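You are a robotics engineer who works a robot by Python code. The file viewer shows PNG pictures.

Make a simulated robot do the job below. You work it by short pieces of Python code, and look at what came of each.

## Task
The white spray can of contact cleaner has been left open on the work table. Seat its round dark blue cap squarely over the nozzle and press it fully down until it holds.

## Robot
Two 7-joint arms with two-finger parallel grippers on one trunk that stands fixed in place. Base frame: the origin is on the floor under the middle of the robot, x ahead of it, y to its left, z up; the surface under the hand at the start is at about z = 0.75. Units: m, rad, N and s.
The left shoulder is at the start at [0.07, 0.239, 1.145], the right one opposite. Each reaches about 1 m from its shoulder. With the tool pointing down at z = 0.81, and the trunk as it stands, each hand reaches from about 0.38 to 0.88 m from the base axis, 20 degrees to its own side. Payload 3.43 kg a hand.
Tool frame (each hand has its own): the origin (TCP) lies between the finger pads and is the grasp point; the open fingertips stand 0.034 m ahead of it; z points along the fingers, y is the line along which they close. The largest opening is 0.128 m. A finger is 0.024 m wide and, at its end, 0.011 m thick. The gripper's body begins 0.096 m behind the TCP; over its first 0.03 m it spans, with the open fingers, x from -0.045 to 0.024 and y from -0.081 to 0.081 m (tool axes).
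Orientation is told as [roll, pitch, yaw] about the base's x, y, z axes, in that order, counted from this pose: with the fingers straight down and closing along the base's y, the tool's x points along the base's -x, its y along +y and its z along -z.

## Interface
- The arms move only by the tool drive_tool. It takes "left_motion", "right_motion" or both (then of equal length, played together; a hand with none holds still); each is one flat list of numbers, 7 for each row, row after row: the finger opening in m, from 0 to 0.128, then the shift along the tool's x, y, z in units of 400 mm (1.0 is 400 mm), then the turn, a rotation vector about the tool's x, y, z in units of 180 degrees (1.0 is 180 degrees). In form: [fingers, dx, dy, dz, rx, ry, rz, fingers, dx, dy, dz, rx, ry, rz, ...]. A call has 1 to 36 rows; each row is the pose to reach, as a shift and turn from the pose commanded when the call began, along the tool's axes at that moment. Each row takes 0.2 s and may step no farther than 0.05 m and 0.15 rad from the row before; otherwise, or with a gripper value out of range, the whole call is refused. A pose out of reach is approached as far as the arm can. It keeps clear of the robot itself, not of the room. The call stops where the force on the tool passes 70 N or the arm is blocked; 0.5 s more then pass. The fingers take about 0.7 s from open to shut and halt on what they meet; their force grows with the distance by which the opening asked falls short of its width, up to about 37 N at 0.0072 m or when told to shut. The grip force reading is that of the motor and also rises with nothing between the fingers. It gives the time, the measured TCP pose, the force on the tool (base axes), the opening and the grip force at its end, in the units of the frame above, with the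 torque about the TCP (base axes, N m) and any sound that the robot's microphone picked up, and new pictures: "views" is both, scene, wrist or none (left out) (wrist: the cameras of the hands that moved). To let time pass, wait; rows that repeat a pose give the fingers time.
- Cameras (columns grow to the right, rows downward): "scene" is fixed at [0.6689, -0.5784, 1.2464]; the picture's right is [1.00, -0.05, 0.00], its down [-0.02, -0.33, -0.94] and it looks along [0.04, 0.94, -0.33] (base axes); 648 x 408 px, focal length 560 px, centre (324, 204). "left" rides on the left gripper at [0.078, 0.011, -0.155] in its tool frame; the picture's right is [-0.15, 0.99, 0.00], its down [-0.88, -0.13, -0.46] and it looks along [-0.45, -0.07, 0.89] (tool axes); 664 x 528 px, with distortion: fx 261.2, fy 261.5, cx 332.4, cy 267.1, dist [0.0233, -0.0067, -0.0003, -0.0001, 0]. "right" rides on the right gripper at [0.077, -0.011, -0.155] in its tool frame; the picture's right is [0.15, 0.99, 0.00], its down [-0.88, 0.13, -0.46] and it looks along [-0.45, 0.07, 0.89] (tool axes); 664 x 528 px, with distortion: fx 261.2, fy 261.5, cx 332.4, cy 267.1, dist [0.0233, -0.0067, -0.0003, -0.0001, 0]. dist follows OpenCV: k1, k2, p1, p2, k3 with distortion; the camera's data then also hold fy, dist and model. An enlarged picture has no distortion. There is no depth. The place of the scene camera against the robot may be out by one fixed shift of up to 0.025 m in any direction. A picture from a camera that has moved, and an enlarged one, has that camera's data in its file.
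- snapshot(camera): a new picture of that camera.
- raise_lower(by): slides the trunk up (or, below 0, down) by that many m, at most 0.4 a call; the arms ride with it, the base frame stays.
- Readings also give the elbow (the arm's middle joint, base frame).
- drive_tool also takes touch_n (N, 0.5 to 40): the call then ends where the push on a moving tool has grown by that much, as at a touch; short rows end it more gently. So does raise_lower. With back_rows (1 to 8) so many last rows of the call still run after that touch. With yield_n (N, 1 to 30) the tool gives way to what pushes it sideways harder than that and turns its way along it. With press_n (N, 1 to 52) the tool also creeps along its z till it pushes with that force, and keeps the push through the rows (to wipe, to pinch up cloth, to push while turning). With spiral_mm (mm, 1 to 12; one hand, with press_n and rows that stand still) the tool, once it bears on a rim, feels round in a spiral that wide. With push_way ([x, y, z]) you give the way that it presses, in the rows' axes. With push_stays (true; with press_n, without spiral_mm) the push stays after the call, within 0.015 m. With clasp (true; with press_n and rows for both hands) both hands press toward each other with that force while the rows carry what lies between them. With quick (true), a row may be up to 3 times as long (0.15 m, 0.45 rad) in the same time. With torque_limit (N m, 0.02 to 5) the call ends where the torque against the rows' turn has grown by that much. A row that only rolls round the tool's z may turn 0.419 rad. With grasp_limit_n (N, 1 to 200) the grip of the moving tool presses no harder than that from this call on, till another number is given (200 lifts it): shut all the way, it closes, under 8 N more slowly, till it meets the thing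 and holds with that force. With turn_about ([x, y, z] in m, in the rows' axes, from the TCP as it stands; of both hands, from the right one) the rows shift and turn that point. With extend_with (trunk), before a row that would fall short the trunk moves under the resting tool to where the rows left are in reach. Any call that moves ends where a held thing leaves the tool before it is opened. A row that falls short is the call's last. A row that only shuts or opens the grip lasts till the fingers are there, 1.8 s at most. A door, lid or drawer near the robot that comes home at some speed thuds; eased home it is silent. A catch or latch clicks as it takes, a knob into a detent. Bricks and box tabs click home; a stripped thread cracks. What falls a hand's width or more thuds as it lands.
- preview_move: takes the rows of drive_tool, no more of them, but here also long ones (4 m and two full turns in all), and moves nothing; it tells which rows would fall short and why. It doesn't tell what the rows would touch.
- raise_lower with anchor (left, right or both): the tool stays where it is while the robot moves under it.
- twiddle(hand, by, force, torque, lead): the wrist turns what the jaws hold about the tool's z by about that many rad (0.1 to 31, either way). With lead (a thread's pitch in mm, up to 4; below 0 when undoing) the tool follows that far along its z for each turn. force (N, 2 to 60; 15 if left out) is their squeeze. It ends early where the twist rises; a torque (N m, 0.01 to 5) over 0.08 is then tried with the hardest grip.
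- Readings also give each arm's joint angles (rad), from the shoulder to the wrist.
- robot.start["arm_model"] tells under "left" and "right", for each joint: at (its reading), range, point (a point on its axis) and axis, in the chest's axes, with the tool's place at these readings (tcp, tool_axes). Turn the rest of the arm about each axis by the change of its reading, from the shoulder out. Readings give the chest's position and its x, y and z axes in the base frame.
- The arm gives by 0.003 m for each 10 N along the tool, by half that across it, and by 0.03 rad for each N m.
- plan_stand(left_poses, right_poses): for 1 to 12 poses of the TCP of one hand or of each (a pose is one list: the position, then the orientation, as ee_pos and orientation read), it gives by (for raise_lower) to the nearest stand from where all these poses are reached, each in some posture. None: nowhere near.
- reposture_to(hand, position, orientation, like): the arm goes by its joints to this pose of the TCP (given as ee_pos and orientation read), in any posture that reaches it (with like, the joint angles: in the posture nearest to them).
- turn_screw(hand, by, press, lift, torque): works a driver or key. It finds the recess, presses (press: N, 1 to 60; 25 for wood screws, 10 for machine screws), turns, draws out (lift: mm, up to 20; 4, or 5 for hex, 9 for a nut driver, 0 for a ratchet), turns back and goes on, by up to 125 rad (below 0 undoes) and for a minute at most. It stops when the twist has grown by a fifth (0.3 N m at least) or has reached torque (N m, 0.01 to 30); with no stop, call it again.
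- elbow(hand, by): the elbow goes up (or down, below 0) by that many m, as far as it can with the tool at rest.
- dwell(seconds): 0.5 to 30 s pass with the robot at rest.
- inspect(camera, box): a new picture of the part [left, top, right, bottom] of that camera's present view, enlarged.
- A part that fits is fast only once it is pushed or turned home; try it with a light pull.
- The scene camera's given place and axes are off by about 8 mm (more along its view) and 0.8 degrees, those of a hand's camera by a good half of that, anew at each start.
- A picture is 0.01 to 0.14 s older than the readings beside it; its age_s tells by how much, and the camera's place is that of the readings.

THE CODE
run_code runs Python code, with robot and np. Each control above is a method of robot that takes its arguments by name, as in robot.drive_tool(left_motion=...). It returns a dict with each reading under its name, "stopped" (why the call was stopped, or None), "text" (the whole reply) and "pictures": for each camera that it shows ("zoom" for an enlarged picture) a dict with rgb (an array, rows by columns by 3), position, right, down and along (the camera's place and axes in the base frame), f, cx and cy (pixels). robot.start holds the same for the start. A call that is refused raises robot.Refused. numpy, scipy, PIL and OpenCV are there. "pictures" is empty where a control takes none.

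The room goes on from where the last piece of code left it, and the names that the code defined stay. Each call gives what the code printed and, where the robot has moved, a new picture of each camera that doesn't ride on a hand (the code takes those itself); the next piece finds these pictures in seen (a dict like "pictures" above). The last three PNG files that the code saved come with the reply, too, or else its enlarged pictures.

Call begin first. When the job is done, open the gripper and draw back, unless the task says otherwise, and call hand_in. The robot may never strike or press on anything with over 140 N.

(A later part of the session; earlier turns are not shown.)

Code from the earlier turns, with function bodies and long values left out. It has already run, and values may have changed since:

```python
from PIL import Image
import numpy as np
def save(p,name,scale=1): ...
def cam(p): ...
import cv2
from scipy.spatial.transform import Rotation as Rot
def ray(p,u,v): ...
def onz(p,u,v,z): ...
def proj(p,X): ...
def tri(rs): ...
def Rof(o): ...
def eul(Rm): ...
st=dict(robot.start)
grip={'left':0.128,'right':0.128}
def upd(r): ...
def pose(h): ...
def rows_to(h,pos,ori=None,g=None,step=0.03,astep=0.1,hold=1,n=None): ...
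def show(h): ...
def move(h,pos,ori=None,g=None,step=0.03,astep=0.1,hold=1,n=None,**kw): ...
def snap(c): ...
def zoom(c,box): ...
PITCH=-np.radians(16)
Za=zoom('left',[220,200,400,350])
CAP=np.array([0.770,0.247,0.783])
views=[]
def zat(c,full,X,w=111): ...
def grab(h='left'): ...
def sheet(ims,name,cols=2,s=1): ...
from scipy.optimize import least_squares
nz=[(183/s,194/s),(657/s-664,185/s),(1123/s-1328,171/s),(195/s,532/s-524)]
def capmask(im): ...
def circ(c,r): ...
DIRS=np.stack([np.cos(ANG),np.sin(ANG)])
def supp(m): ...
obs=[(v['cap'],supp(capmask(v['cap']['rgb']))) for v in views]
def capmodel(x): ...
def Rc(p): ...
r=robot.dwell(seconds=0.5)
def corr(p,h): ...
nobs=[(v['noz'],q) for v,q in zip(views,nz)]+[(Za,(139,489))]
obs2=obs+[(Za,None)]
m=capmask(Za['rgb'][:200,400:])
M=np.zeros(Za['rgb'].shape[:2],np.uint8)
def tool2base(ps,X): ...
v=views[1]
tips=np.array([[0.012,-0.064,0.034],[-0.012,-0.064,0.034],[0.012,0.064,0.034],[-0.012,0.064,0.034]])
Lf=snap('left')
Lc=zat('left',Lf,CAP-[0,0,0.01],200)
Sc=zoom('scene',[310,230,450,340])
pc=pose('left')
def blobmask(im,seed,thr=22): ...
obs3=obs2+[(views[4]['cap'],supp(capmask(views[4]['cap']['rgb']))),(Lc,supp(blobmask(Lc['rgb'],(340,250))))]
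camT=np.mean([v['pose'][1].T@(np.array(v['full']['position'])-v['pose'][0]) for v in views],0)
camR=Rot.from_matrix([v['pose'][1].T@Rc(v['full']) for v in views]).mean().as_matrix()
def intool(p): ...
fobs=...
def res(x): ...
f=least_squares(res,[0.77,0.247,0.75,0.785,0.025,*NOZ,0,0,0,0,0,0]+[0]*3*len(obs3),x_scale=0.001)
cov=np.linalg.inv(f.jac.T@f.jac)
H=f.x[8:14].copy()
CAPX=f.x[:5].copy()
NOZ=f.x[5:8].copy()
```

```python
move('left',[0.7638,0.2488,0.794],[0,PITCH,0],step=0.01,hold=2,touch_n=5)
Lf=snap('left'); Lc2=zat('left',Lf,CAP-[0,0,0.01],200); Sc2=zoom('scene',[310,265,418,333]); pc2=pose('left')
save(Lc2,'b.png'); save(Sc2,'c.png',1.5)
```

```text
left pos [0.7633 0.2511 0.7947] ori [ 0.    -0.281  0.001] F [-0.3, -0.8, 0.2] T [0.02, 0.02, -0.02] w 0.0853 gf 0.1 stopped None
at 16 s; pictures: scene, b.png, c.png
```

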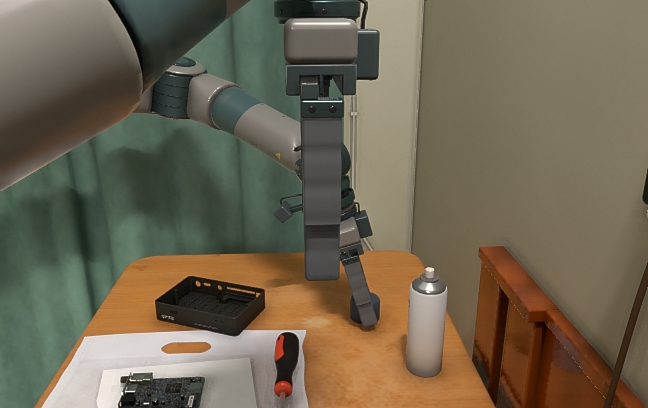

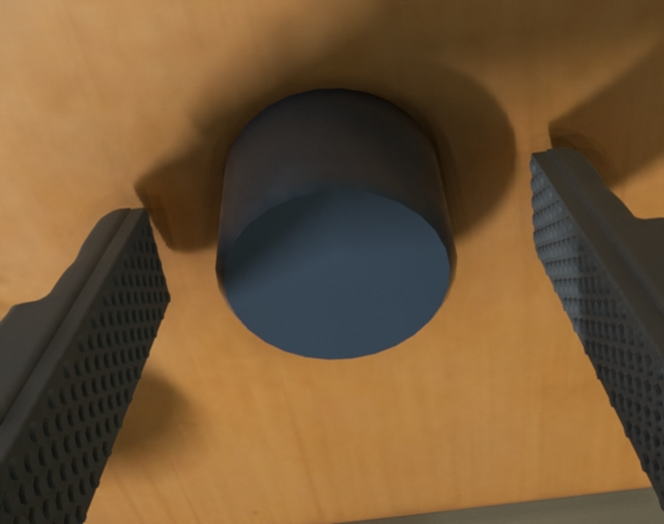

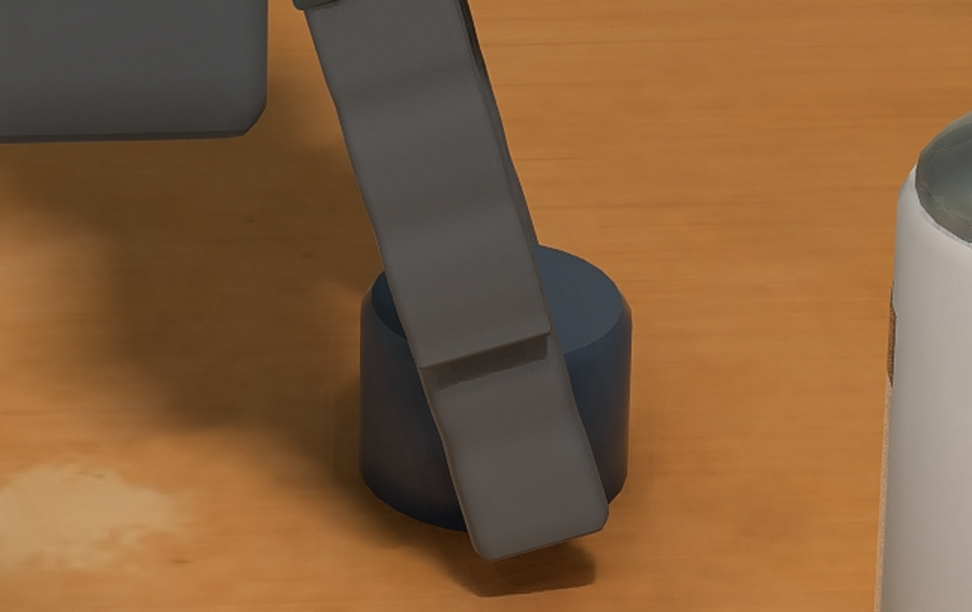

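```python
sp=supp(blobmask(Lc2['rgb'],(340,250)))
def fitcap_tool(p,sp,Rm,use=None):
    q=corr(intool(p),H)
    def model(x):
        pts=capmodel([0,0,0,CAPX[3]-CAPX[2],CAPX[4]])+x[:3]
        return pts@Rm
    def res(x):
        r=(proj(q,model(x))@DIRS).max(0)-sp
        return r if use is None else r[use]
    f=least_squares(res,[0.007,0,-0.048],x_scale=0.001); return f.x,np.std(f.fun)
d,e=fitcap_tool(Lc2,sp,pc2[1]); print('cap bottom centre rel TCP (base axes)',d,e)
def rel(h,d,g=None,n=1,hold=1,rv=(0,0,0),**kw):
    p,Rm=pose(h); dt=Rm.T@np.array(d,float); rt=Rm.T@np.array(rv,float); g=grip[h] if g is None else g
    rows=[]
    for i in list(range(1,n+1))+[n]*hold: rows+=[g]+list(dt*i/n/0.4)+list(rt*i/n/np.pi)
    r=upd(robot.drive_tool(**{h+'_motion':[float(x) for x in rows]},**kw)); grip[h]=g; show(h); return r
rel('left',[0,d[1],0.001],g=0.06,hold=3)
Lc3=zat('left',Lf,CAP-[0,0,0.01],200); save(Lc3,'a.png')
r=rel('left',[0,0,0],g=0.0,hold=5,grasp_limit_n=25)
print(r['text'])
Lf=snap('left'); Lc4=zat('left',Lf,CAP-[0,0,0.01],200); Sc4=zoom('scene',[310,265,418,333]); pc4=pose('left')
save(Lc4,'b.png'); save(Sc4,'c.png',1.5)
```

```text
cap bottom centre rel TCP (base axes) [ 0.00693582 -0.00153343 -0.04886408] 1.714584840261532
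left pos [0.7641 0.2513 0.7958] ori [-0.001 -0.281  0.001] F [-0.1, -0.3, 0.4] T [-0.01, 0.04, 0.04] w 0.0602 gf 0.1 stopped None
left pos [0.7643 0.2511 0.7963] ori [-0.002 -0.278 -0.002] F [0.2, -0.4, -0.3] T [0.06, 0.0, -0.01] w 0.0505 gf 22.0 stopped None
clock: 18.4
left_ee_pos: [0.7643, 0.2511, 0.7963]
left_orientation: [-0.002, -0.278, -0.002]
left_wrist_force: [0.2, -0.4, -0.3]
left_mean force: [0.06, 0.15, -0.02]
left_torque: [0.06, 0.0, -0.01]
left_grip_width: 0.0505
left_finger_force: 22.0
left_joint angles: [1.482, 0.602, -1.772, 1.37, -1.813, 1.114, -2.286]
left_elbow: [0.4414, 0.4544, 1.114]
right_ee_pos: [0.6776, -0.1507, 1.0939]
right_orientation: [-0.002, 0.002, -0.001]
right_wrist_force: [0.6, 0.1, -0.5]
right_mean force: [-0.02, -0.18, -0.16]
right_torque: [0.02, 0.01, 0.0]
right_grip_width: 0.1281
right_finger_force: 0.0
right_joint angles: [1.637, 0.417, -1.168, 1.384, 1.546, -2.004, 0.974]
right_elbow: [0.4716, -0.3837, 1.1954]
left joints allow a turn about the tool's z of: [0.698, -5.934]
trunk travel left (down, up): [-0.634, 0.306]
chest position: [0.0065, -0.0002, 1.1529]
chest axes: [[1.0, 0.0, -0.0051], [0.0, 1.0, -0.0004], [0.0051, 0.0004, 1.0]]
at 18 s; pictures: scene, a.png, b.png, c.png
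```

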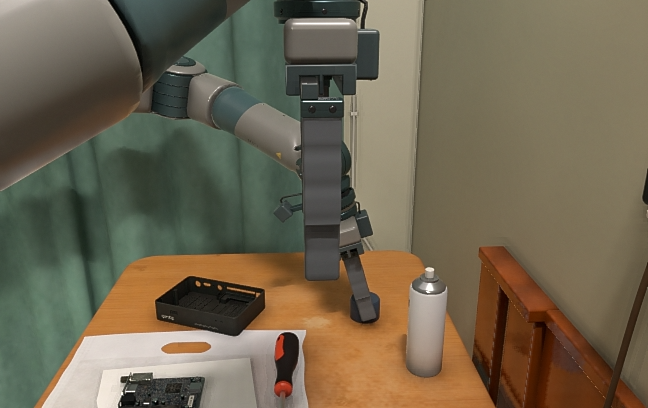

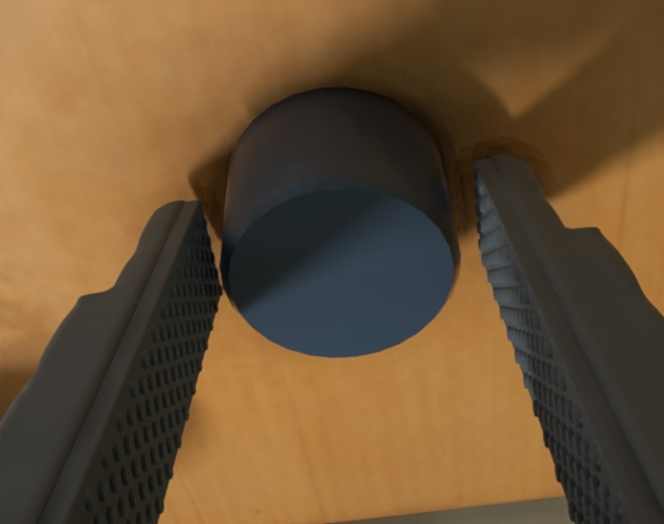

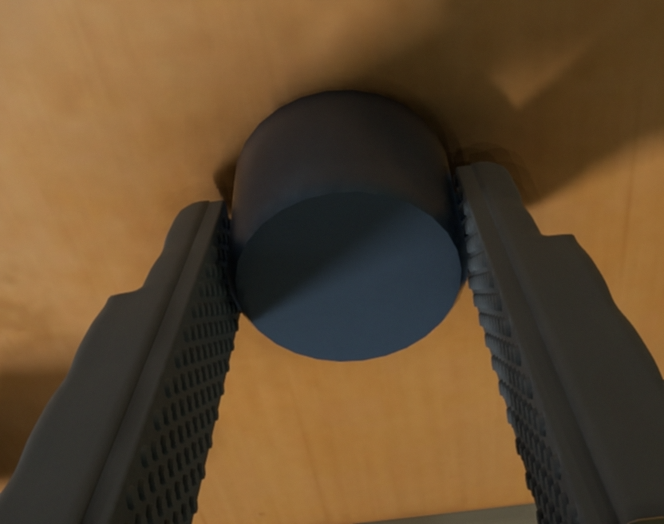

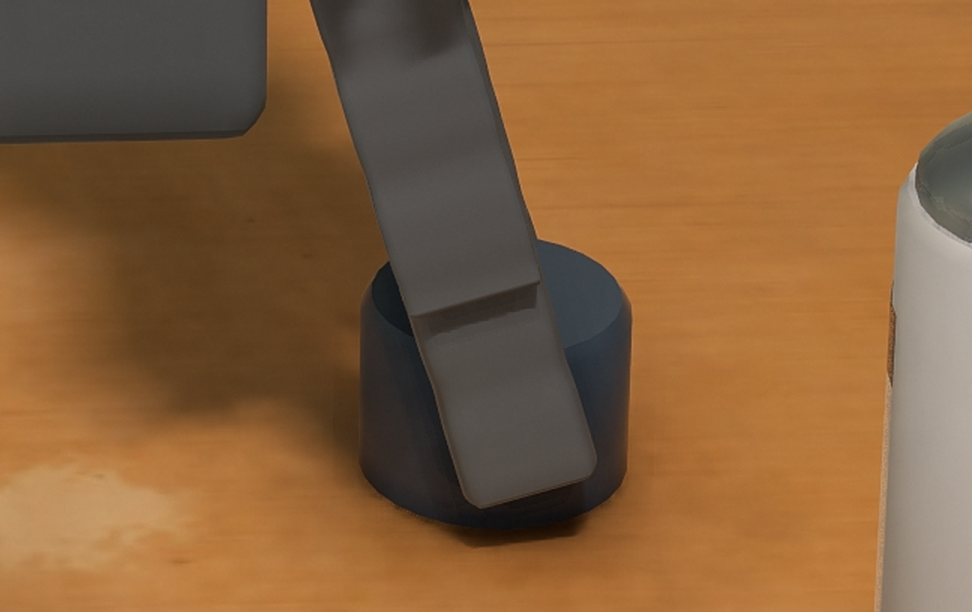

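```python
ori_g=np.mean([pc2[1],pc4[1]],0)
rel('left',[0,0,0.19],n=10,hold=2)
La=zat('left',Lf,CAP-[0,0,0.01],200)
tgt=np.array([NOZ[0]-0.007,NOZ[1],0.985])
p,_=pose('left')
rel('left',tgt-p,n=9,hold=4)
Lf5=snap('left'); Lc5=zoom('left',[233,130,433,290]); Sc5=zoom('scene',[350,215,510,316]); pc5=pose('left')
save(La,'a.png'); save(Lc5,'b.png',1.5); save(Sc5,'c.png',1.5)
```

```text
left pos [0.7636 0.2496 0.9871] ori [-0.002 -0.278 -0.002] F [-0.5, -0.1, 0.4] T [-0.02, -0.01, -0.02] w 0.0505 gf 22.0 stopped None
left pos [0.8334 0.101  0.9837] ori [-0.001 -0.285 -0.002] F [0.2, 0.5, 0.0] T [-0.04, -0.03, 0.0] w 0.0505 gf 22.1 stopped None
at 24 s; pictures: scene, a.png, b.png, c.png
```

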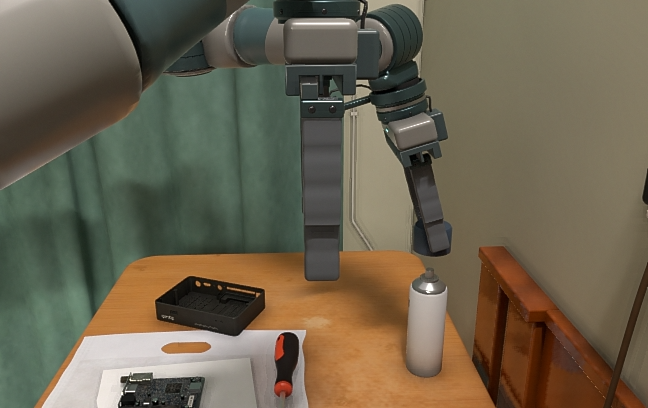

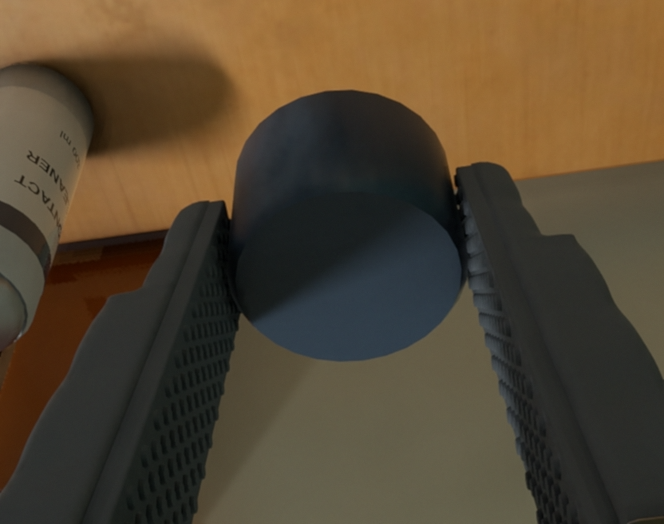

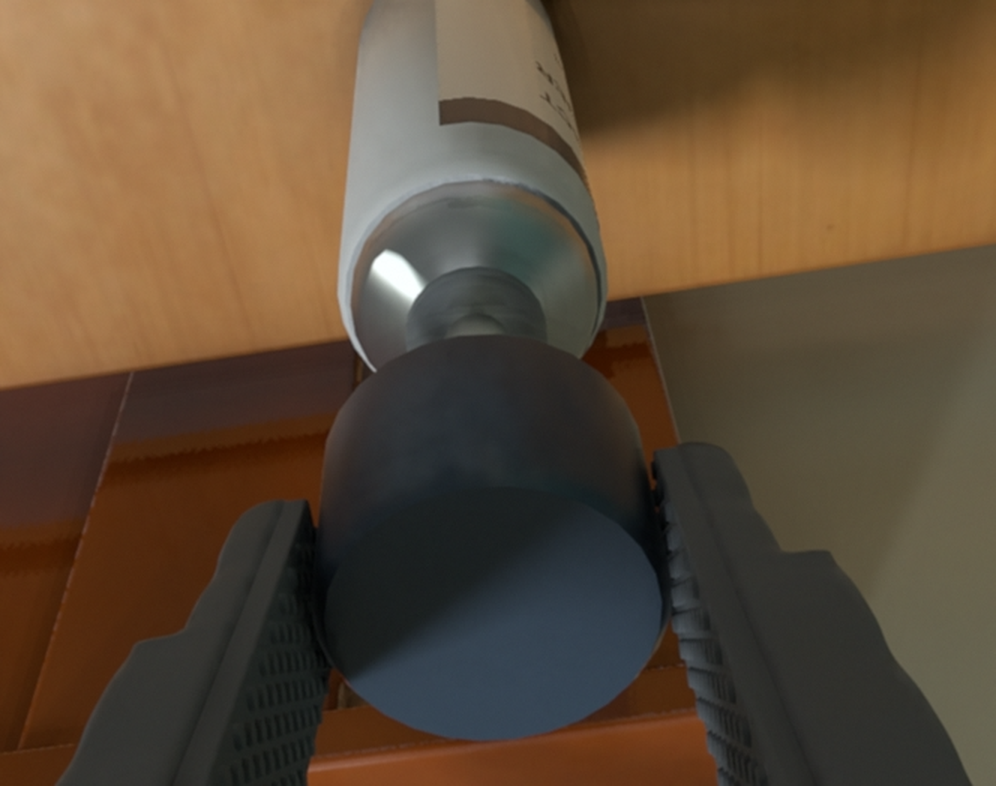

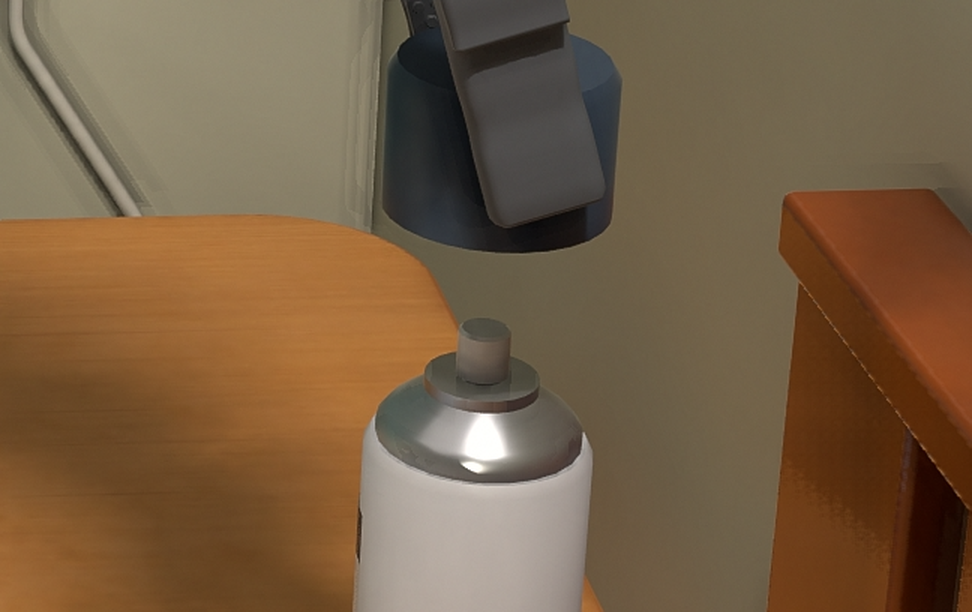

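```python
from scipy.ndimage import gaussian_filter, map_coordinates
def edge_at(im,v,u0,w=6):
    a=gaussian_filter(im.astype(float),(1.5,0.8,0))[int(v)]
    g=np.linalg.norm(np.gradient(a,axis=0),axis=1)
    lo=int(round(u0-w)); k=lo+np.argmax(g[lo:lo+2*w+1])
    den=g[k-1]-2*g[k]+g[k+1]
    return k+(0.5*(g[k-1]-g[k+1])/den if den!=0 else 0)
def azim(p,u,v):
    o,d=ray(p,u,v); return np.arctan2(d[1],d[0])
def zof(p,u,v,xy):
    o,d=ray(p,u,v); t=np.linalg.norm(np.array(xy)-o[:2])/np.linalg.norm(d[:2]); return o[2]+t*d[2]
def track(p,a,b,xy,n=8,w=5):
    out=[]
    for s in np.linspace(0,1,n):
        u=a[0]+(b[0]-a[0])*s; v=int(a[1]+(b[1]-a[1])*s)
        u=edge_at(p['rgb'],v,u,w); 
        o,d=ray(p,u,v); e=np.array(xy)-o[:2]; D=np.linalg.norm(e)
        lat=(np.arctan2(e[1],e[0])-azim(p,u,v))*D
        out.append([zof(p,u,v,xy),lat*1000])
    return np.array(out)
k=1/1.5
xy=NOZ[:2]
for nm,a,b in [('capL',(386,85),(383,195)),('capR',(622,92),(613,200)),('canL',(362,455),(361,500)),('canR',(593,470),(585,570)),('nozL',(458,335),(457,350)),('nozR',(511,337),(510,352))]:
    t=track(Sc5,np.array(a)*k,np.array(b)*k,xy); print(nm,np.round(t[:,0],3),np.round(t[:,1],2))
Sb=zoom('scene',[370,280,500,385])
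save(Sb,'a.png',1.5)
Lq=corr(Lc5,H)
for nm,a,b in [('capL',(323,460),(318,520)),('capR',(641,440),(652,490)),('canL',(360,35),(339,275)),('canR',(560,60),(600,235))]:
    t=track(Lq,np.array(a)*k,np.array(b)*k,xy); print(nm,np.round(t[:,0],3),np.round(t[:,1],2))
```

```text
capL [0.967 0.963 0.96  0.956 0.952 0.948 0.945 0.941] [-22.25 -22.19 -20.2  -22.19 -20.13 -20.11 -20.04 -19.98]
capR [0.97  0.966 0.963 0.959 0.955 0.952 0.948 0.944] [29.63 29.66 29.67 29.68 29.69 29.73 29.77 29.8 ]
canL [0.876 0.875 0.873 0.871 0.87  0.868 0.866 0.865] [-21.25 -21.26 -21.26 -21.24 -21.22 -21.22 -21.16 -21.12]
canR [0.878 0.875 0.871 0.867 0.863 0.86  0.856 0.852] [30.04 30.05 30.06 30.09 30.08 30.08 30.1  30.12]
nozL [0.908 0.908 0.907 0.907 0.906 0.906 0.905 0.904] [-1.52 -1.54 -1.56 -1.55 -1.54 -1.53 -1.53 -1.55]
nozR [0.909 0.908 0.908 0.908 0.907 0.906 0.906 0.905] [10.08 10.1  10.11 10.12 10.14 10.15 10.16 10.17]
capL [0.935 0.938 0.94  0.942 0.945 0.947 0.949 0.951] [25.35 25.43 25.38 25.38 25.19 25.2  26.49 26.09]
capR [0.935 0.937 0.94  0.942 0.943 0.945 0.947 0.949] [-25.18 -25.11 -26.59 -26.04 -25.73 -25.64 -24.96 -24.83]
canL [0.733 0.76  0.784 0.804 0.824 0.842 0.858 0.873] [26.49 26.71 26.59 26.43 26.35 26.25 26.16 25.97]
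canR [0.762 0.779 0.796 0.812 0.824 0.839 0.851 0.862] [-26.19 -26.22 -26.32 -26.28 -24.94 -25.92 -26.23 -25.98]
at 24 s; pictures: a.png
```

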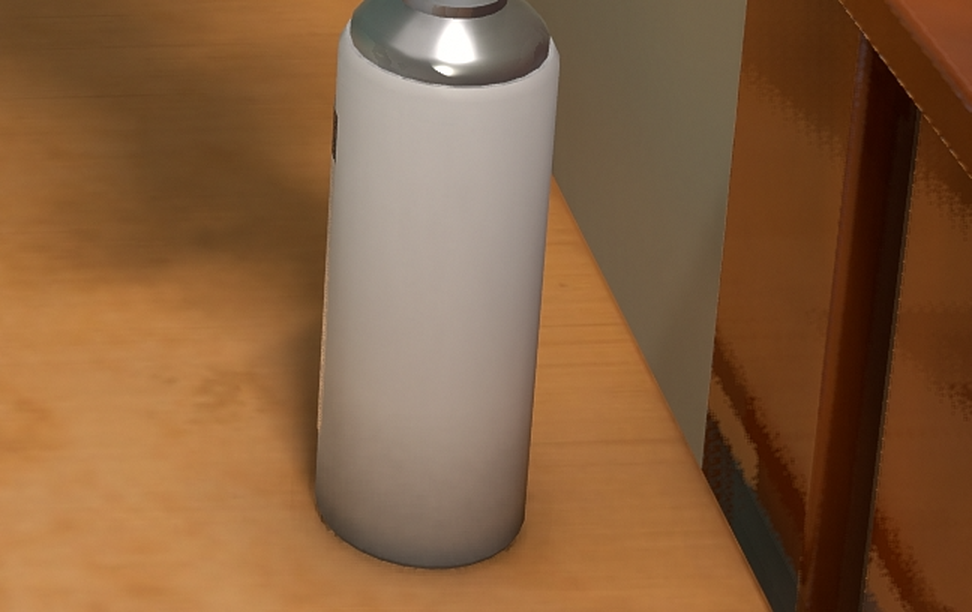

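```python
rel('left',[-0.0004,0,-0.040],rv=[0,0.004,0],n=10,hold=3,touch_n=3)
Lc6=zoom('left',[263,150,403,261]); Sc6=zoom('scene',[375,237,483,305]); pc6=pose('left')
save(Lc6,'b.png',1.5); save(Sc6,'c.png',1.5)
```

```text
left pos [0.834  0.1007 0.9439] ori [ 0.    -0.275 -0.002] F [0.7, 0.0, 0.0] T [0.02, 0.0, -0.04] w 0.0505 gf 22.3 stopped None
at 26 s; pictures: scene, b.png, c.png
```

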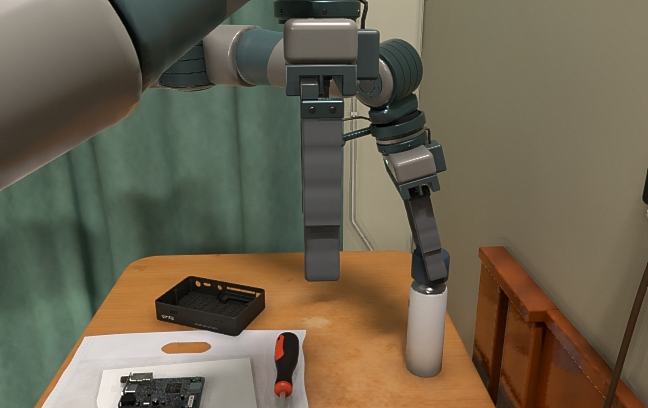

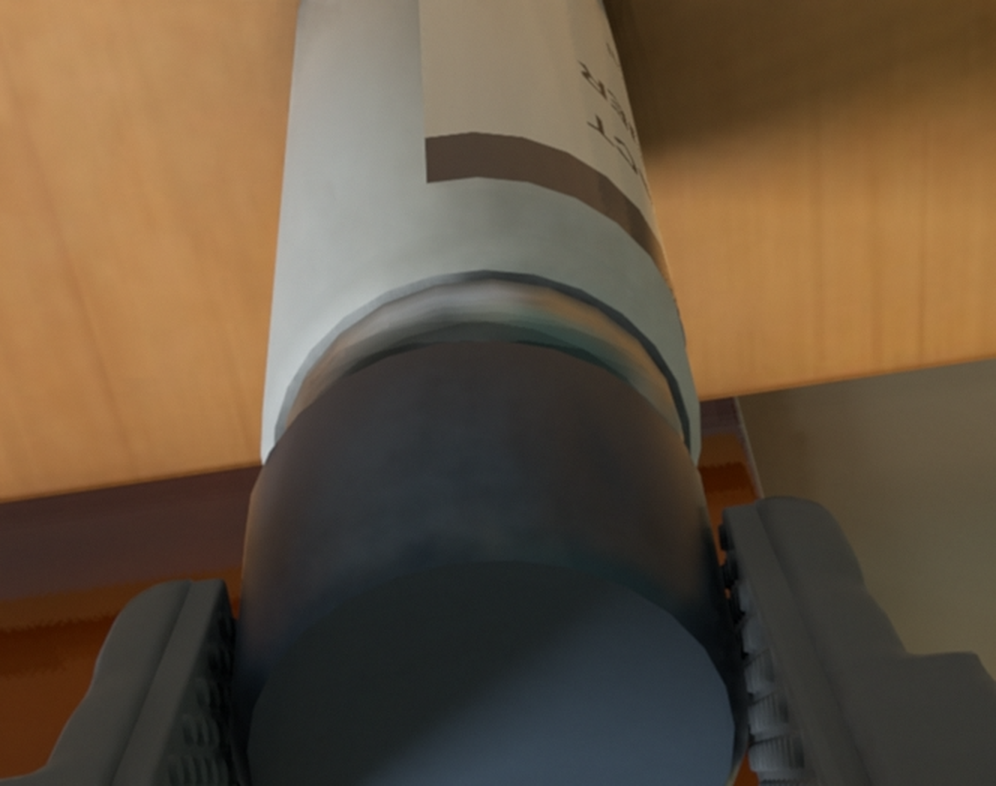

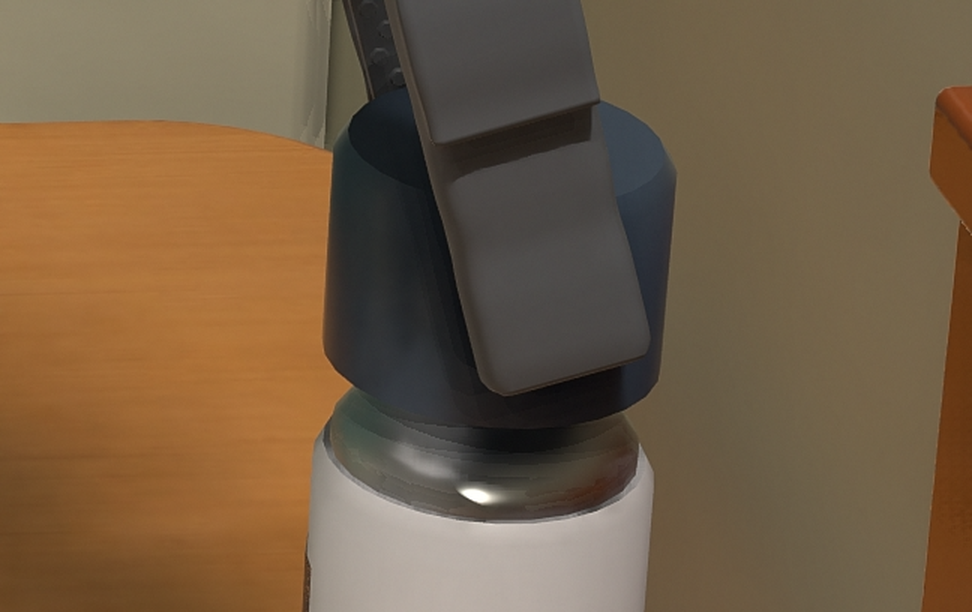

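```python
for nm,a,b in [('capL',(332,180),(323,340)),('capR',(676,190),(660,375)),('canL',(313,465),(309,535)),('canR',(653,490),(646,600))]:
    t=track(Sc6,np.array(a)*k,np.array(b)*k,xy,w=3); print(nm,np.round(t[:,0],3),np.round(t[:,1],2))
Lq=corr(Lc6,H)
for nm,a,b in [('capL',(248,520),(241,590)),('capR',(703,490),(717,540)),('canL',(297,20),(263,430)),('canR',(610,20),(697,390))]:
    t=track(Lq,np.array(a)*k,np.array(b)*k,xy,w=3); print(nm,np.round(t[:,0],3),np.round(t[:,1],2))
im=np.clip((Lc6['rgb']/255.)**0.6*255,0,255).astype(np.uint8)
Image.fromarray(im[180:460,120:540]).resize((1260,840),Image.BICUBIC).save('a.png')
```

```text
capL [0.926 0.923 0.919 0.915 0.911 0.907 0.904 0.9  ] [-20.65 -20.67 -20.68 -20.68 -20.68 -20.67 -20.66 -20.59]
capR [0.93  0.925 0.921 0.917 0.912 0.908 0.903 0.899] [29.72 29.72 29.72 29.69 29.68 29.65 29.66 29.51]
canL [0.878 0.877 0.875 0.873 0.871 0.87  0.868 0.866] [-21.19 -21.22 -21.22 -21.21 -21.21 -21.2  -21.18 -21.09]
canR [0.88  0.877 0.874 0.871 0.869 0.866 0.864 0.861] [30.1  30.12 30.13 30.14 30.15 30.16 30.18 30.18]
capL [0.892 0.894 0.896 0.898 0.9   0.902 0.904 0.906] [27.08 27.11 27.14 27.13 27.14 27.11 27.02 26.99]
capR [0.891 0.893 0.894 0.896 0.897 0.899 0.9   0.902] [-24.22 -24.22 -24.21 -24.24 -24.21 -24.97 -24.78 -24.68]
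canL [0.739 0.765 0.788 0.809 0.827 0.844 0.859 0.873] [27.42 27.28 27.12 27.   26.86 26.75 26.65 26.46]
canR [0.748 0.771 0.792 0.811 0.828 0.843 0.857 0.871] [-25.56 -25.9  -25.99 -25.52 -25.9  -25.84 -26.1  -25.83]
at 26 s; pictures: a.png
```

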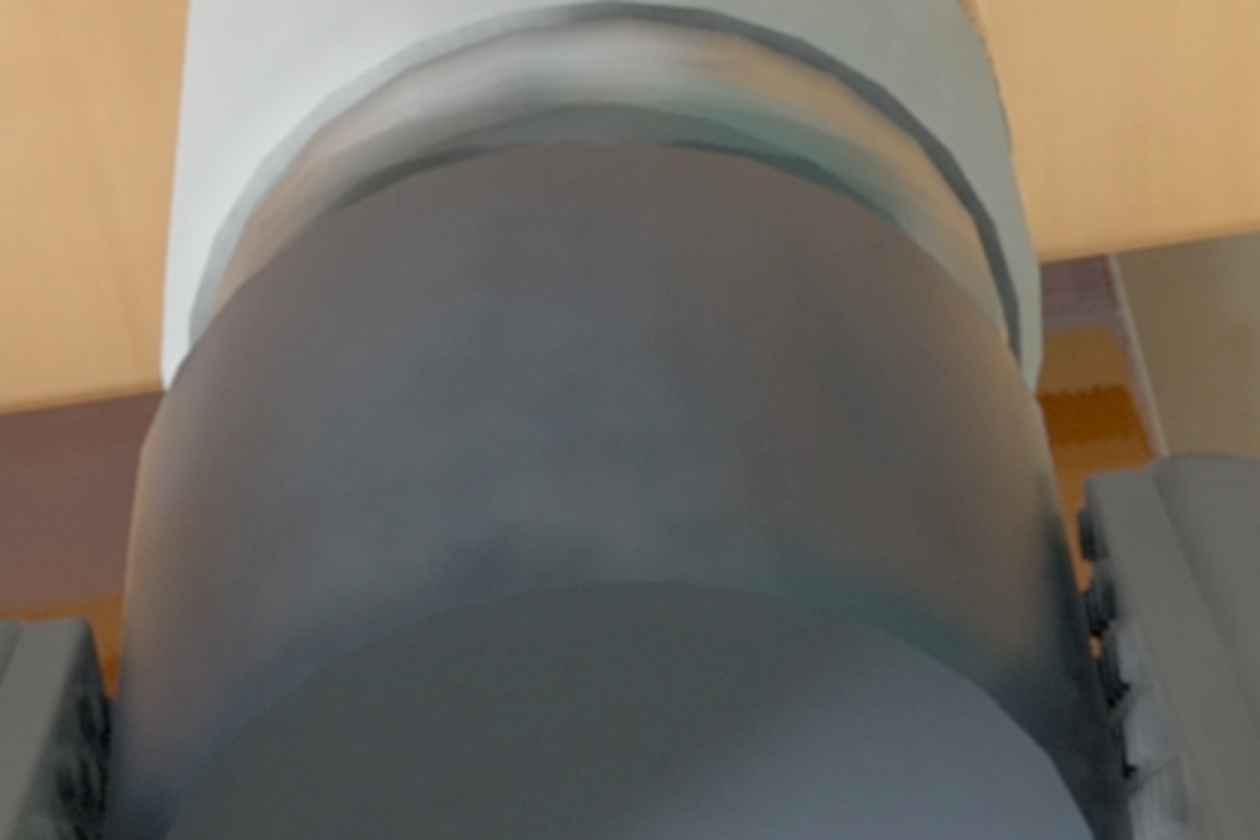

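```python
rel('left',[0.0002,0.0012,-0.007],n=3,hold=3,touch_n=2)
Lc7=zoom('left',[263,150,403,261]); Sc7=zoom('scene',[375,237,483,305]); pc7=pose('left')
save(Lc7,'b.png',1.5); save(Sc7,'c.png',1.5)
for nm,a,b in [('capL',(330,225),(321,380)),('capR',(674,235),(658,410)),('canL',(313,465),(309,535)),('canR',(653,490),(646,600))]:
    t=track(Sc7,np.array(a)*k,np.array(b)*k,xy,w=4); print(nm,np.round(t[:,0],3),np.round(t[:,1],2))
Lq=corr(Lc7,H)
for nm,a,b in [('capL',(248,520),(241,590)),('capR',(703,490),(717,540)),('canL',(287,20),(251,440)),('canR',(605,20),(695,410))]:
    t=track(Lq,np.array(a)*k,np.array(b)*k,xy,w=6); print(nm,np.round(t[:,0],3),np.round(t[:,1],2))
```

```text
left pos [0.8336 0.1035 0.9367] ori [-0.001 -0.274 -0.004] F [-0.6, -0.2, 0.2] T [-0.01, -0.02, 0.0] w 0.0505 gf 22.1 stopped None
capL [0.919 0.915 0.912 0.908 0.904 0.9   0.897 0.893] [-20.6  -20.58 -20.58 -20.57 -20.58 -20.59 -20.57 -20.42]
capR [0.922 0.918 0.914 0.91  0.906 0.902 0.897 0.893] [29.77 29.76 29.74 29.72 29.72 29.69 29.69 29.57]
canL [0.878 0.877 0.875 0.873 0.871 0.87  0.868 0.866] [-21.2  -21.25 -21.24 -21.22 -21.22 -21.22 -21.2  -21.14]
canR [0.88  0.877 0.874 0.871 0.869 0.866 0.864 0.861] [30.1  30.12 30.13 30.14 30.14 30.17 30.18 30.18]
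capL [0.885 0.888 0.889 0.891 0.893 0.895 0.897 0.899] [26.61 26.65 26.66 26.65 26.65 26.62 26.57 26.49]
capR [0.884 0.886 0.887 0.889 0.89  0.892 0.893 0.895] [-24.53 -24.54 -24.53 -24.56 -24.55 -25.28 -25.09 -25.  ]
canL [0.733 0.76  0.783 0.804 0.823 0.84  0.855 0.869] [27.66 27.62 27.45 27.27 27.12 26.97 26.83 26.72]
canR [0.74  0.765 0.787 0.806 0.823 0.84  0.855 0.868] [-25.   -25.55 -25.61 -24.45 -25.07 -25.52 -25.89 -25.61]
at 28 s; pictures: scene, b.png, c.png
```

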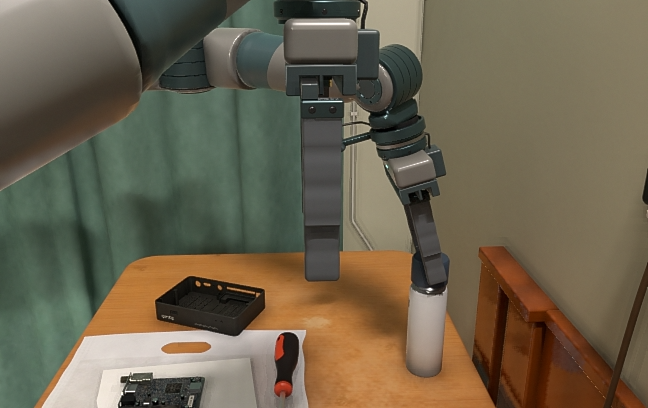

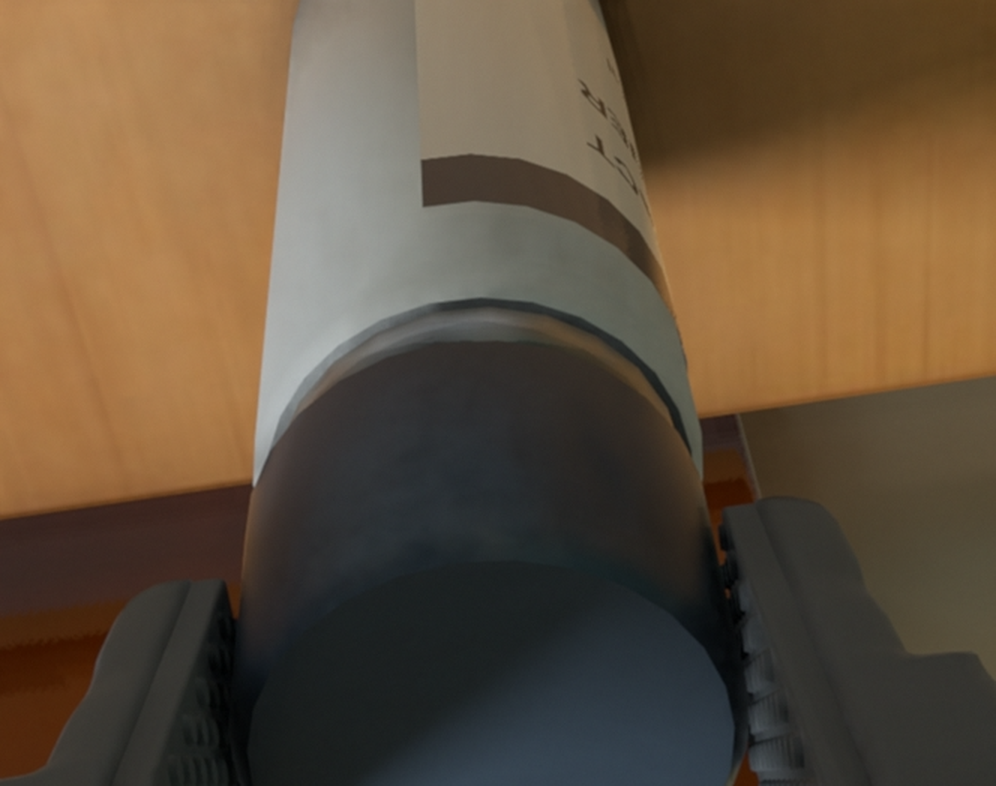

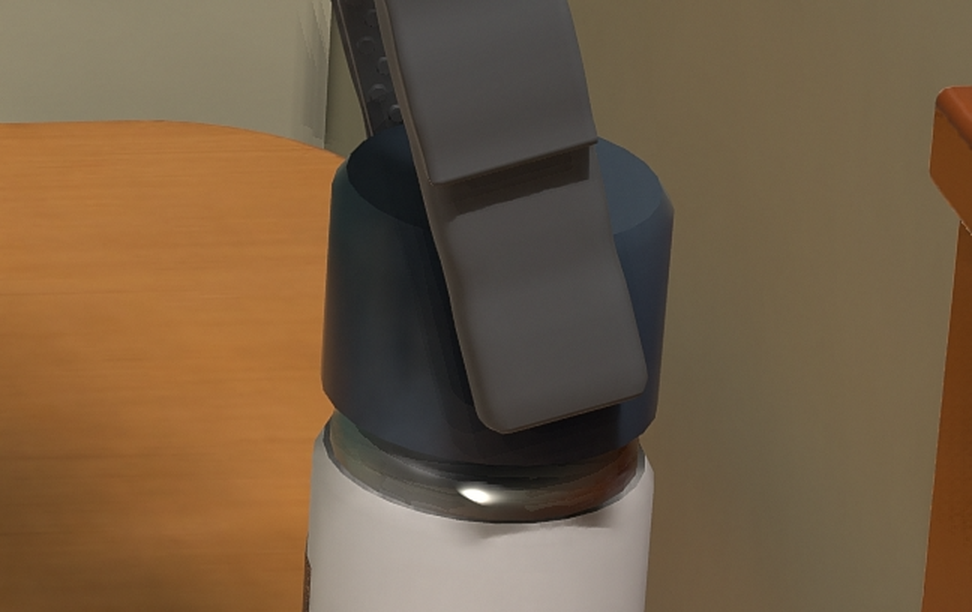

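```python
rel('left',[0.0,0.0005,-0.001],n=1,hold=2,touch_n=2)
r=rel('left',[0,0,-0.014],n=14,hold=2,touch_n=3)
print(r['text'])
Lc8=zoom('left',[263,150,403,261]); Sc8=zoom('scene',[375,237,483,305]); pc8=pose('left')
save(Lc8,'b.png',1.5); save(Sc8,'c.png',1.5)
```

```text
left pos [0.8328 0.1043 0.9345] ori [-0.001 -0.274 -0.004] F [0.0, 0.6, -0.4] T [0.0, 0.0, -0.03] w 0.0505 gf 22.0 stopped None
left pos [0.8337 0.1035 0.9274] ori [ 0.001 -0.277 -0.002] F [0.5, 0.8, 0.4] T [0.02, -0.02, -0.02] w 0.0505 gf 21.8 stopped stopped in row 13 (left hand): the force on the tool changed by as much as was asked; the commanded pose now lies on the row's line, as far along as the tool got
clock: 31.7
left_ee_pos: [0.8337, 0.1035, 0.9274]
left_orientation: [0.001, -0.277, -0.002]
left_wrist_force: [0.5, 0.8, 0.4]
left_torque: [0.02, -0.02, -0.02]
left_grip_width: 0.0505
left_finger_force: 21.8
left_joint angles: [1.623, 0.232, -1.686, 0.983, -1.667, 1.309, -2.367]
left_elbow: [0.4956, 0.3068, 1.1738]
right_ee_pos: [0.6772, -0.151, 1.0947]
right_orientation: [-0.002, 0.002, -0.001]
right_wrist_force: [0.8, 0.0, -0.2]
right_torque: [0.03, -0.01, 0.03]
right_grip_width: 0.1281
right_finger_force: 0.1
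right_joint angles: [1.634, 0.419, -1.168, 1.388, 1.545, -2.002, 0.974]
right_elbow: [0.4711, -0.3857, 1.1935]
left joints allow a turn about the tool's z of: [0.524, -5.411]
trunk travel left (down, up): [-0.636, 0.304]
chest position: [0.0057, -0.0001, 1.1561]
chest axes: [[1.0, 0.0, -0.0052], [0.0, 1.0, 0.0003], [0.0052, -0.0003, 1.0]]
stopped in row 13 (left hand): the force on the tool changed by as much as was asked; the commanded pose now lies on the row's line, as far along as the tool got
at 32 s; pictures: scene, b.png, c.png
```

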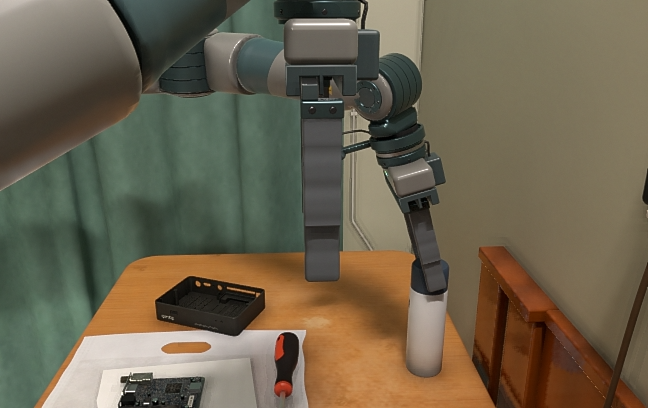

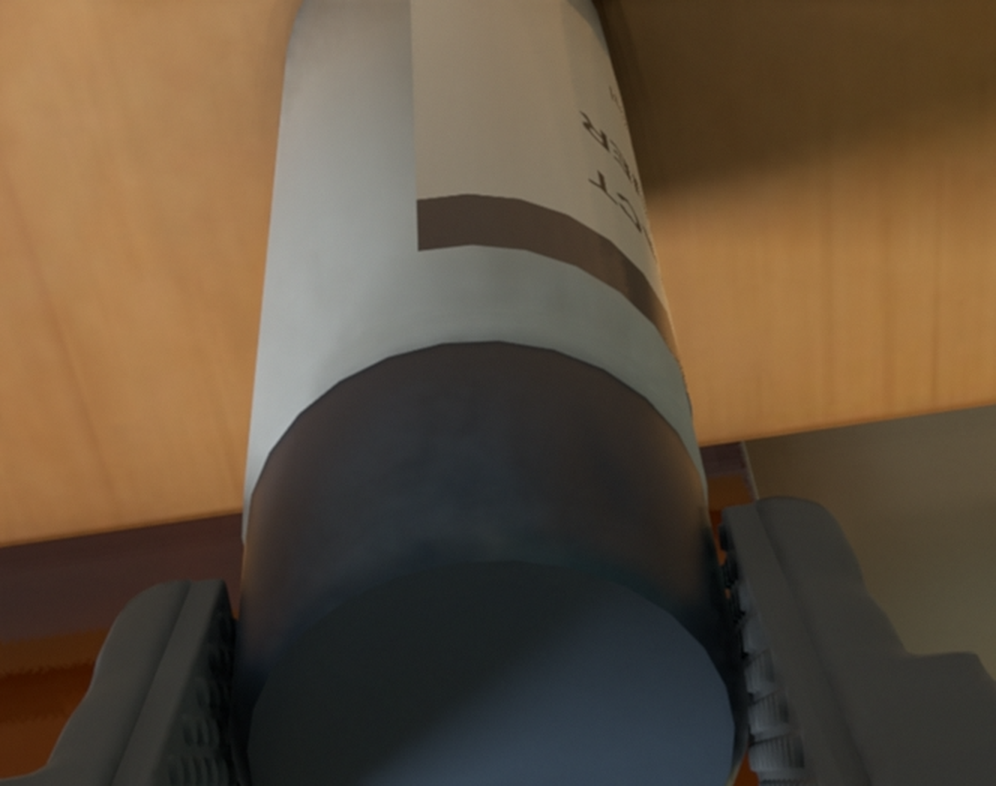

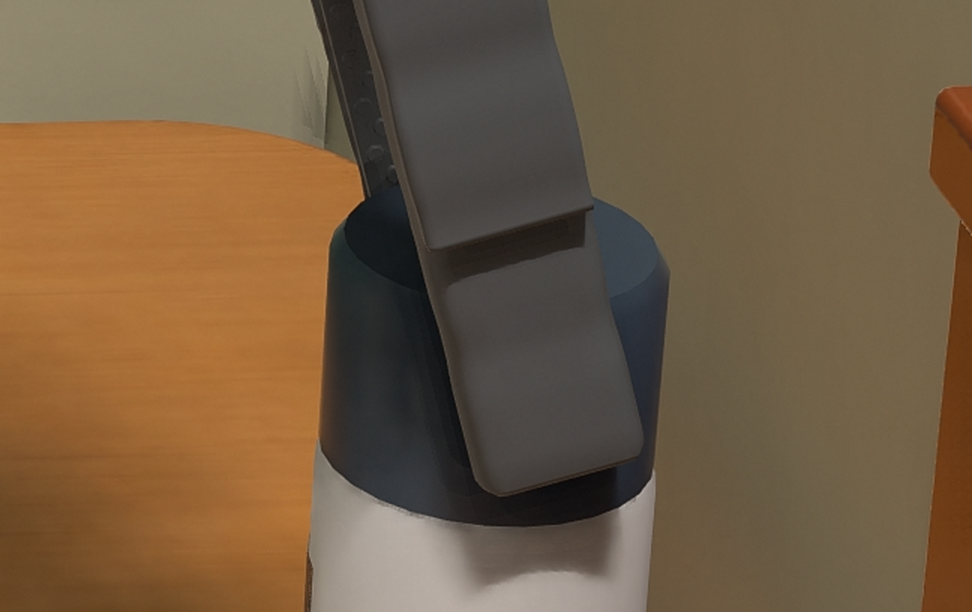

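```python
def extra(r):
    return [l for l in r['text'].split('\n') if any(w in l.lower() for w in ['sound','click','snap','mean force','heard','micro']) and not l.startswith('right')]
for i in range(4):
    r=rel('left',[0.0001,0,-0.0015],n=1,hold=4); print(extra(r))
    if abs(st['left_wrist_force'][2])>25 or np.hypot(*st['left_wrist_force'][:2])>5: break
Lc9=zoom('left',[263,150,403,261]); Sc9=zoom('scene',[375,237,483,305]); pc9=pose('left')
save(Lc9,'b.png',1.5); save(Sc9,'c.png',1.5)
```

```text
left pos [0.8339 0.1039 0.9273] ori [-0.001 -0.277 -0.002] F [-1.8, 0.1, 3.1] T [-0.02, -0.05, -0.03] w 0.0505 gf 22.1 stopped None
['left_mean force: [-0.54, -0.16, 2.49]']
left pos [0.8338 0.1031 0.9268] ori [-0.001 -0.276 -0.003] F [-1.5, -1.5, 5.3] T [-0.03, -0.02, 0.03] w 0.0505 gf 22.4 stopped None
['left_mean force: [-1.24, -0.55, 5.78]']
left pos [0.8338 0.1031 0.9268] ori [-0.001 -0.276 -0.003] F [-1.6, -0.6, 7.4] T [0.0, -0.02, -0.03] w 0.0505 gf 22.5 stopped None
['left_mean force: [-1.29, -0.71, 7.19]']
left pos [0.8337 0.1031 0.9267] ori [-0.001 -0.278 -0.003] F [-1.7, -0.3, 9.4] T [0.02, -0.02, 0.01] w 0.0505 gf 22.2 stopped None
['left_mean force: [-1.71, -0.57, 9.45]']
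at 36 s; pictures: scene, b.png, c.png
```

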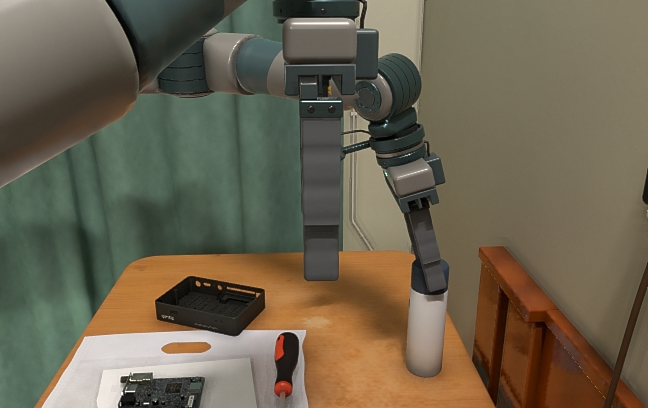

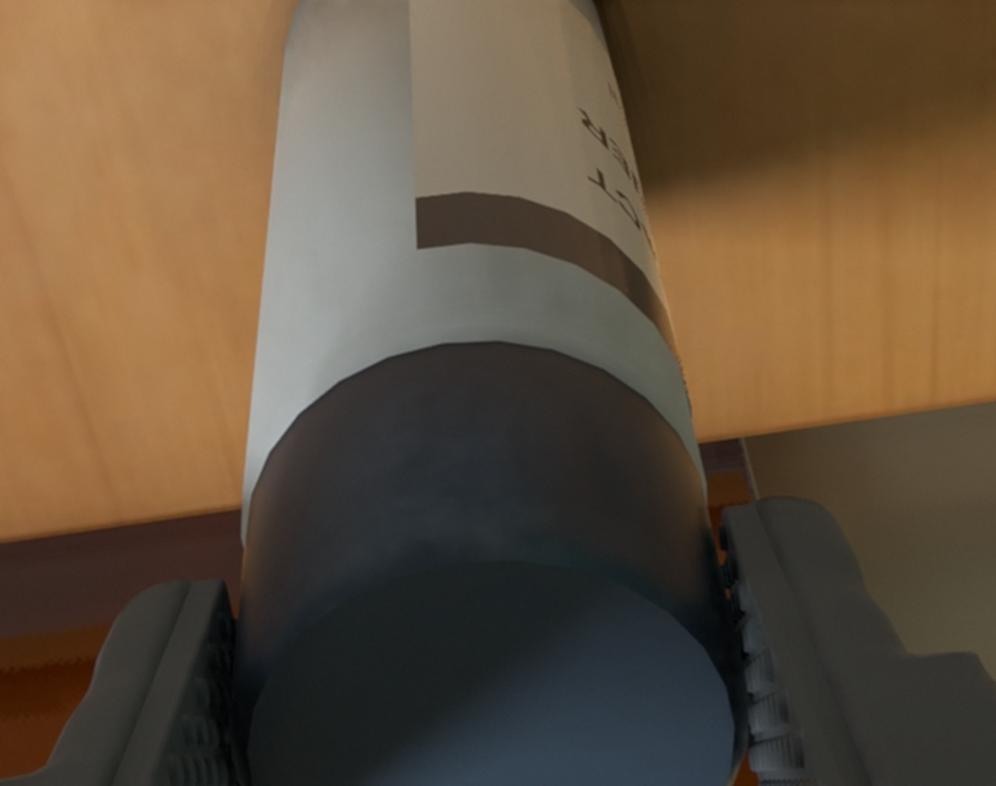

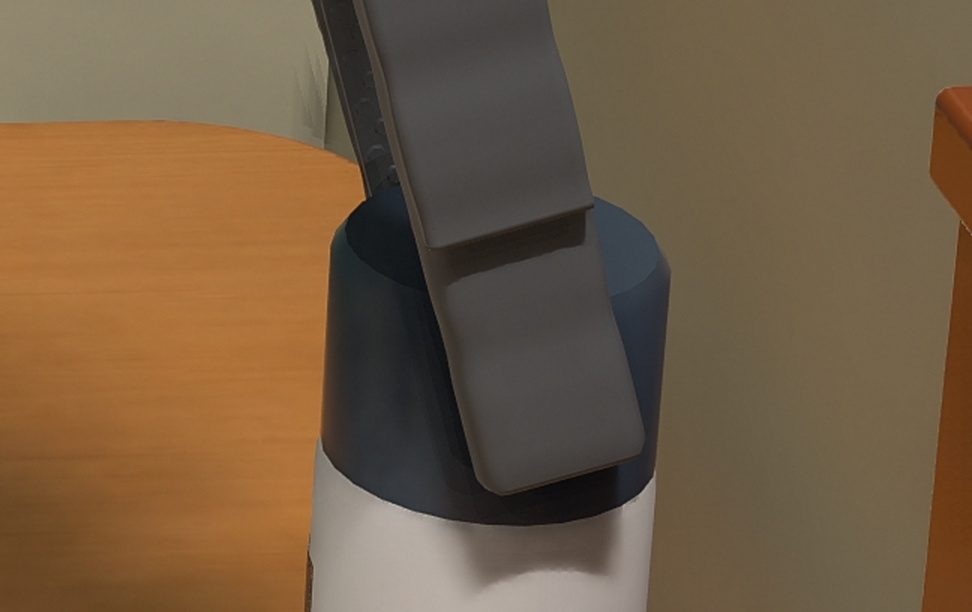

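```python
def mf(): return np.array(st['left_mean force'])
for i in range(8):
    F=mf()
    d=[np.clip(F[0]*0.00025,-0.0005,0.0005)-0.0002,np.clip(F[1]*0.00025,-0.0004,0.0004),-0.0015]
    r=rel('left',d,n=1,hold=4); print(np.round(d,4),extra(r))
    F2=mf()
    if F2[2]>26 or np.hypot(*F2[:2])>4 or F2[2]<F[2]-1.5 or len(extra(r))>1: break
print(r['text'])
Lc9=zoom('left',[263,150,403,261]); Sc9=zoom('scene',[375,237,483,305]); pc9=pose('left')
save(Lc9,'b.png',1.5); save(Sc9,'c.png',1.5)
```

```text
left pos [0.832  0.1034 0.9262] ori [ 0.    -0.28  -0.002] F [0.2, -0.8, 13.4] T [0.03, -0.06, 0.03] w 0.0505 gf 22.2 stopped None
[-0.0006 -0.0001 -0.0015] ['left_mean force: [-0.26, 0.75, 12.6]', 'heard: snap']
clock: 37.2
left_ee_pos: [0.832, 0.1034, 0.9262]
left_orientation: [0.0, -0.28, -0.002]
left_wrist_force: [0.2, -0.8, 13.4]
left_mean force: [-0.26, 0.75, 12.6]
left_torque: [0.03, -0.06, 0.03]
left_grip_width: 0.0505
left_finger_force: 22.2
left_joint angles: [1.62, 0.234, -1.686, 0.983, -1.672, 1.304, -2.367]
left_elbow: [0.4946, 0.3069, 1.1732]
right_ee_pos: [0.6757, -0.1511, 1.0949]
right_orientation: [-0.002, 0.002, -0.001]
right_wrist_force: [-0.6, 0.2, -0.2]
right_mean force: [-0.25, 0.24, 0.21]
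right_torque: [0.0, 0.04, 0.03]
right_grip_width: 0.1281
right_finger_force: 0.1
right_joint angles: [1.632, 0.417, -1.168, 1.384, 1.545, -2.0, 0.972]
right_elbow: [0.4719, -0.3847, 1.193]
left joints allow a turn about the tool's z of: [0.524, -5.411]
trunk travel left (down, up): [-0.636, 0.304]
chest position: [0.0038, -0.0002, 1.1562]
chest axes: [[1.0, 0.0, -0.0037], [0.0, 1.0, 0.0004], [0.0037, -0.0004, 1.0]]
heard: snap
at 37 s; pictures: scene, b.png, c.png
```

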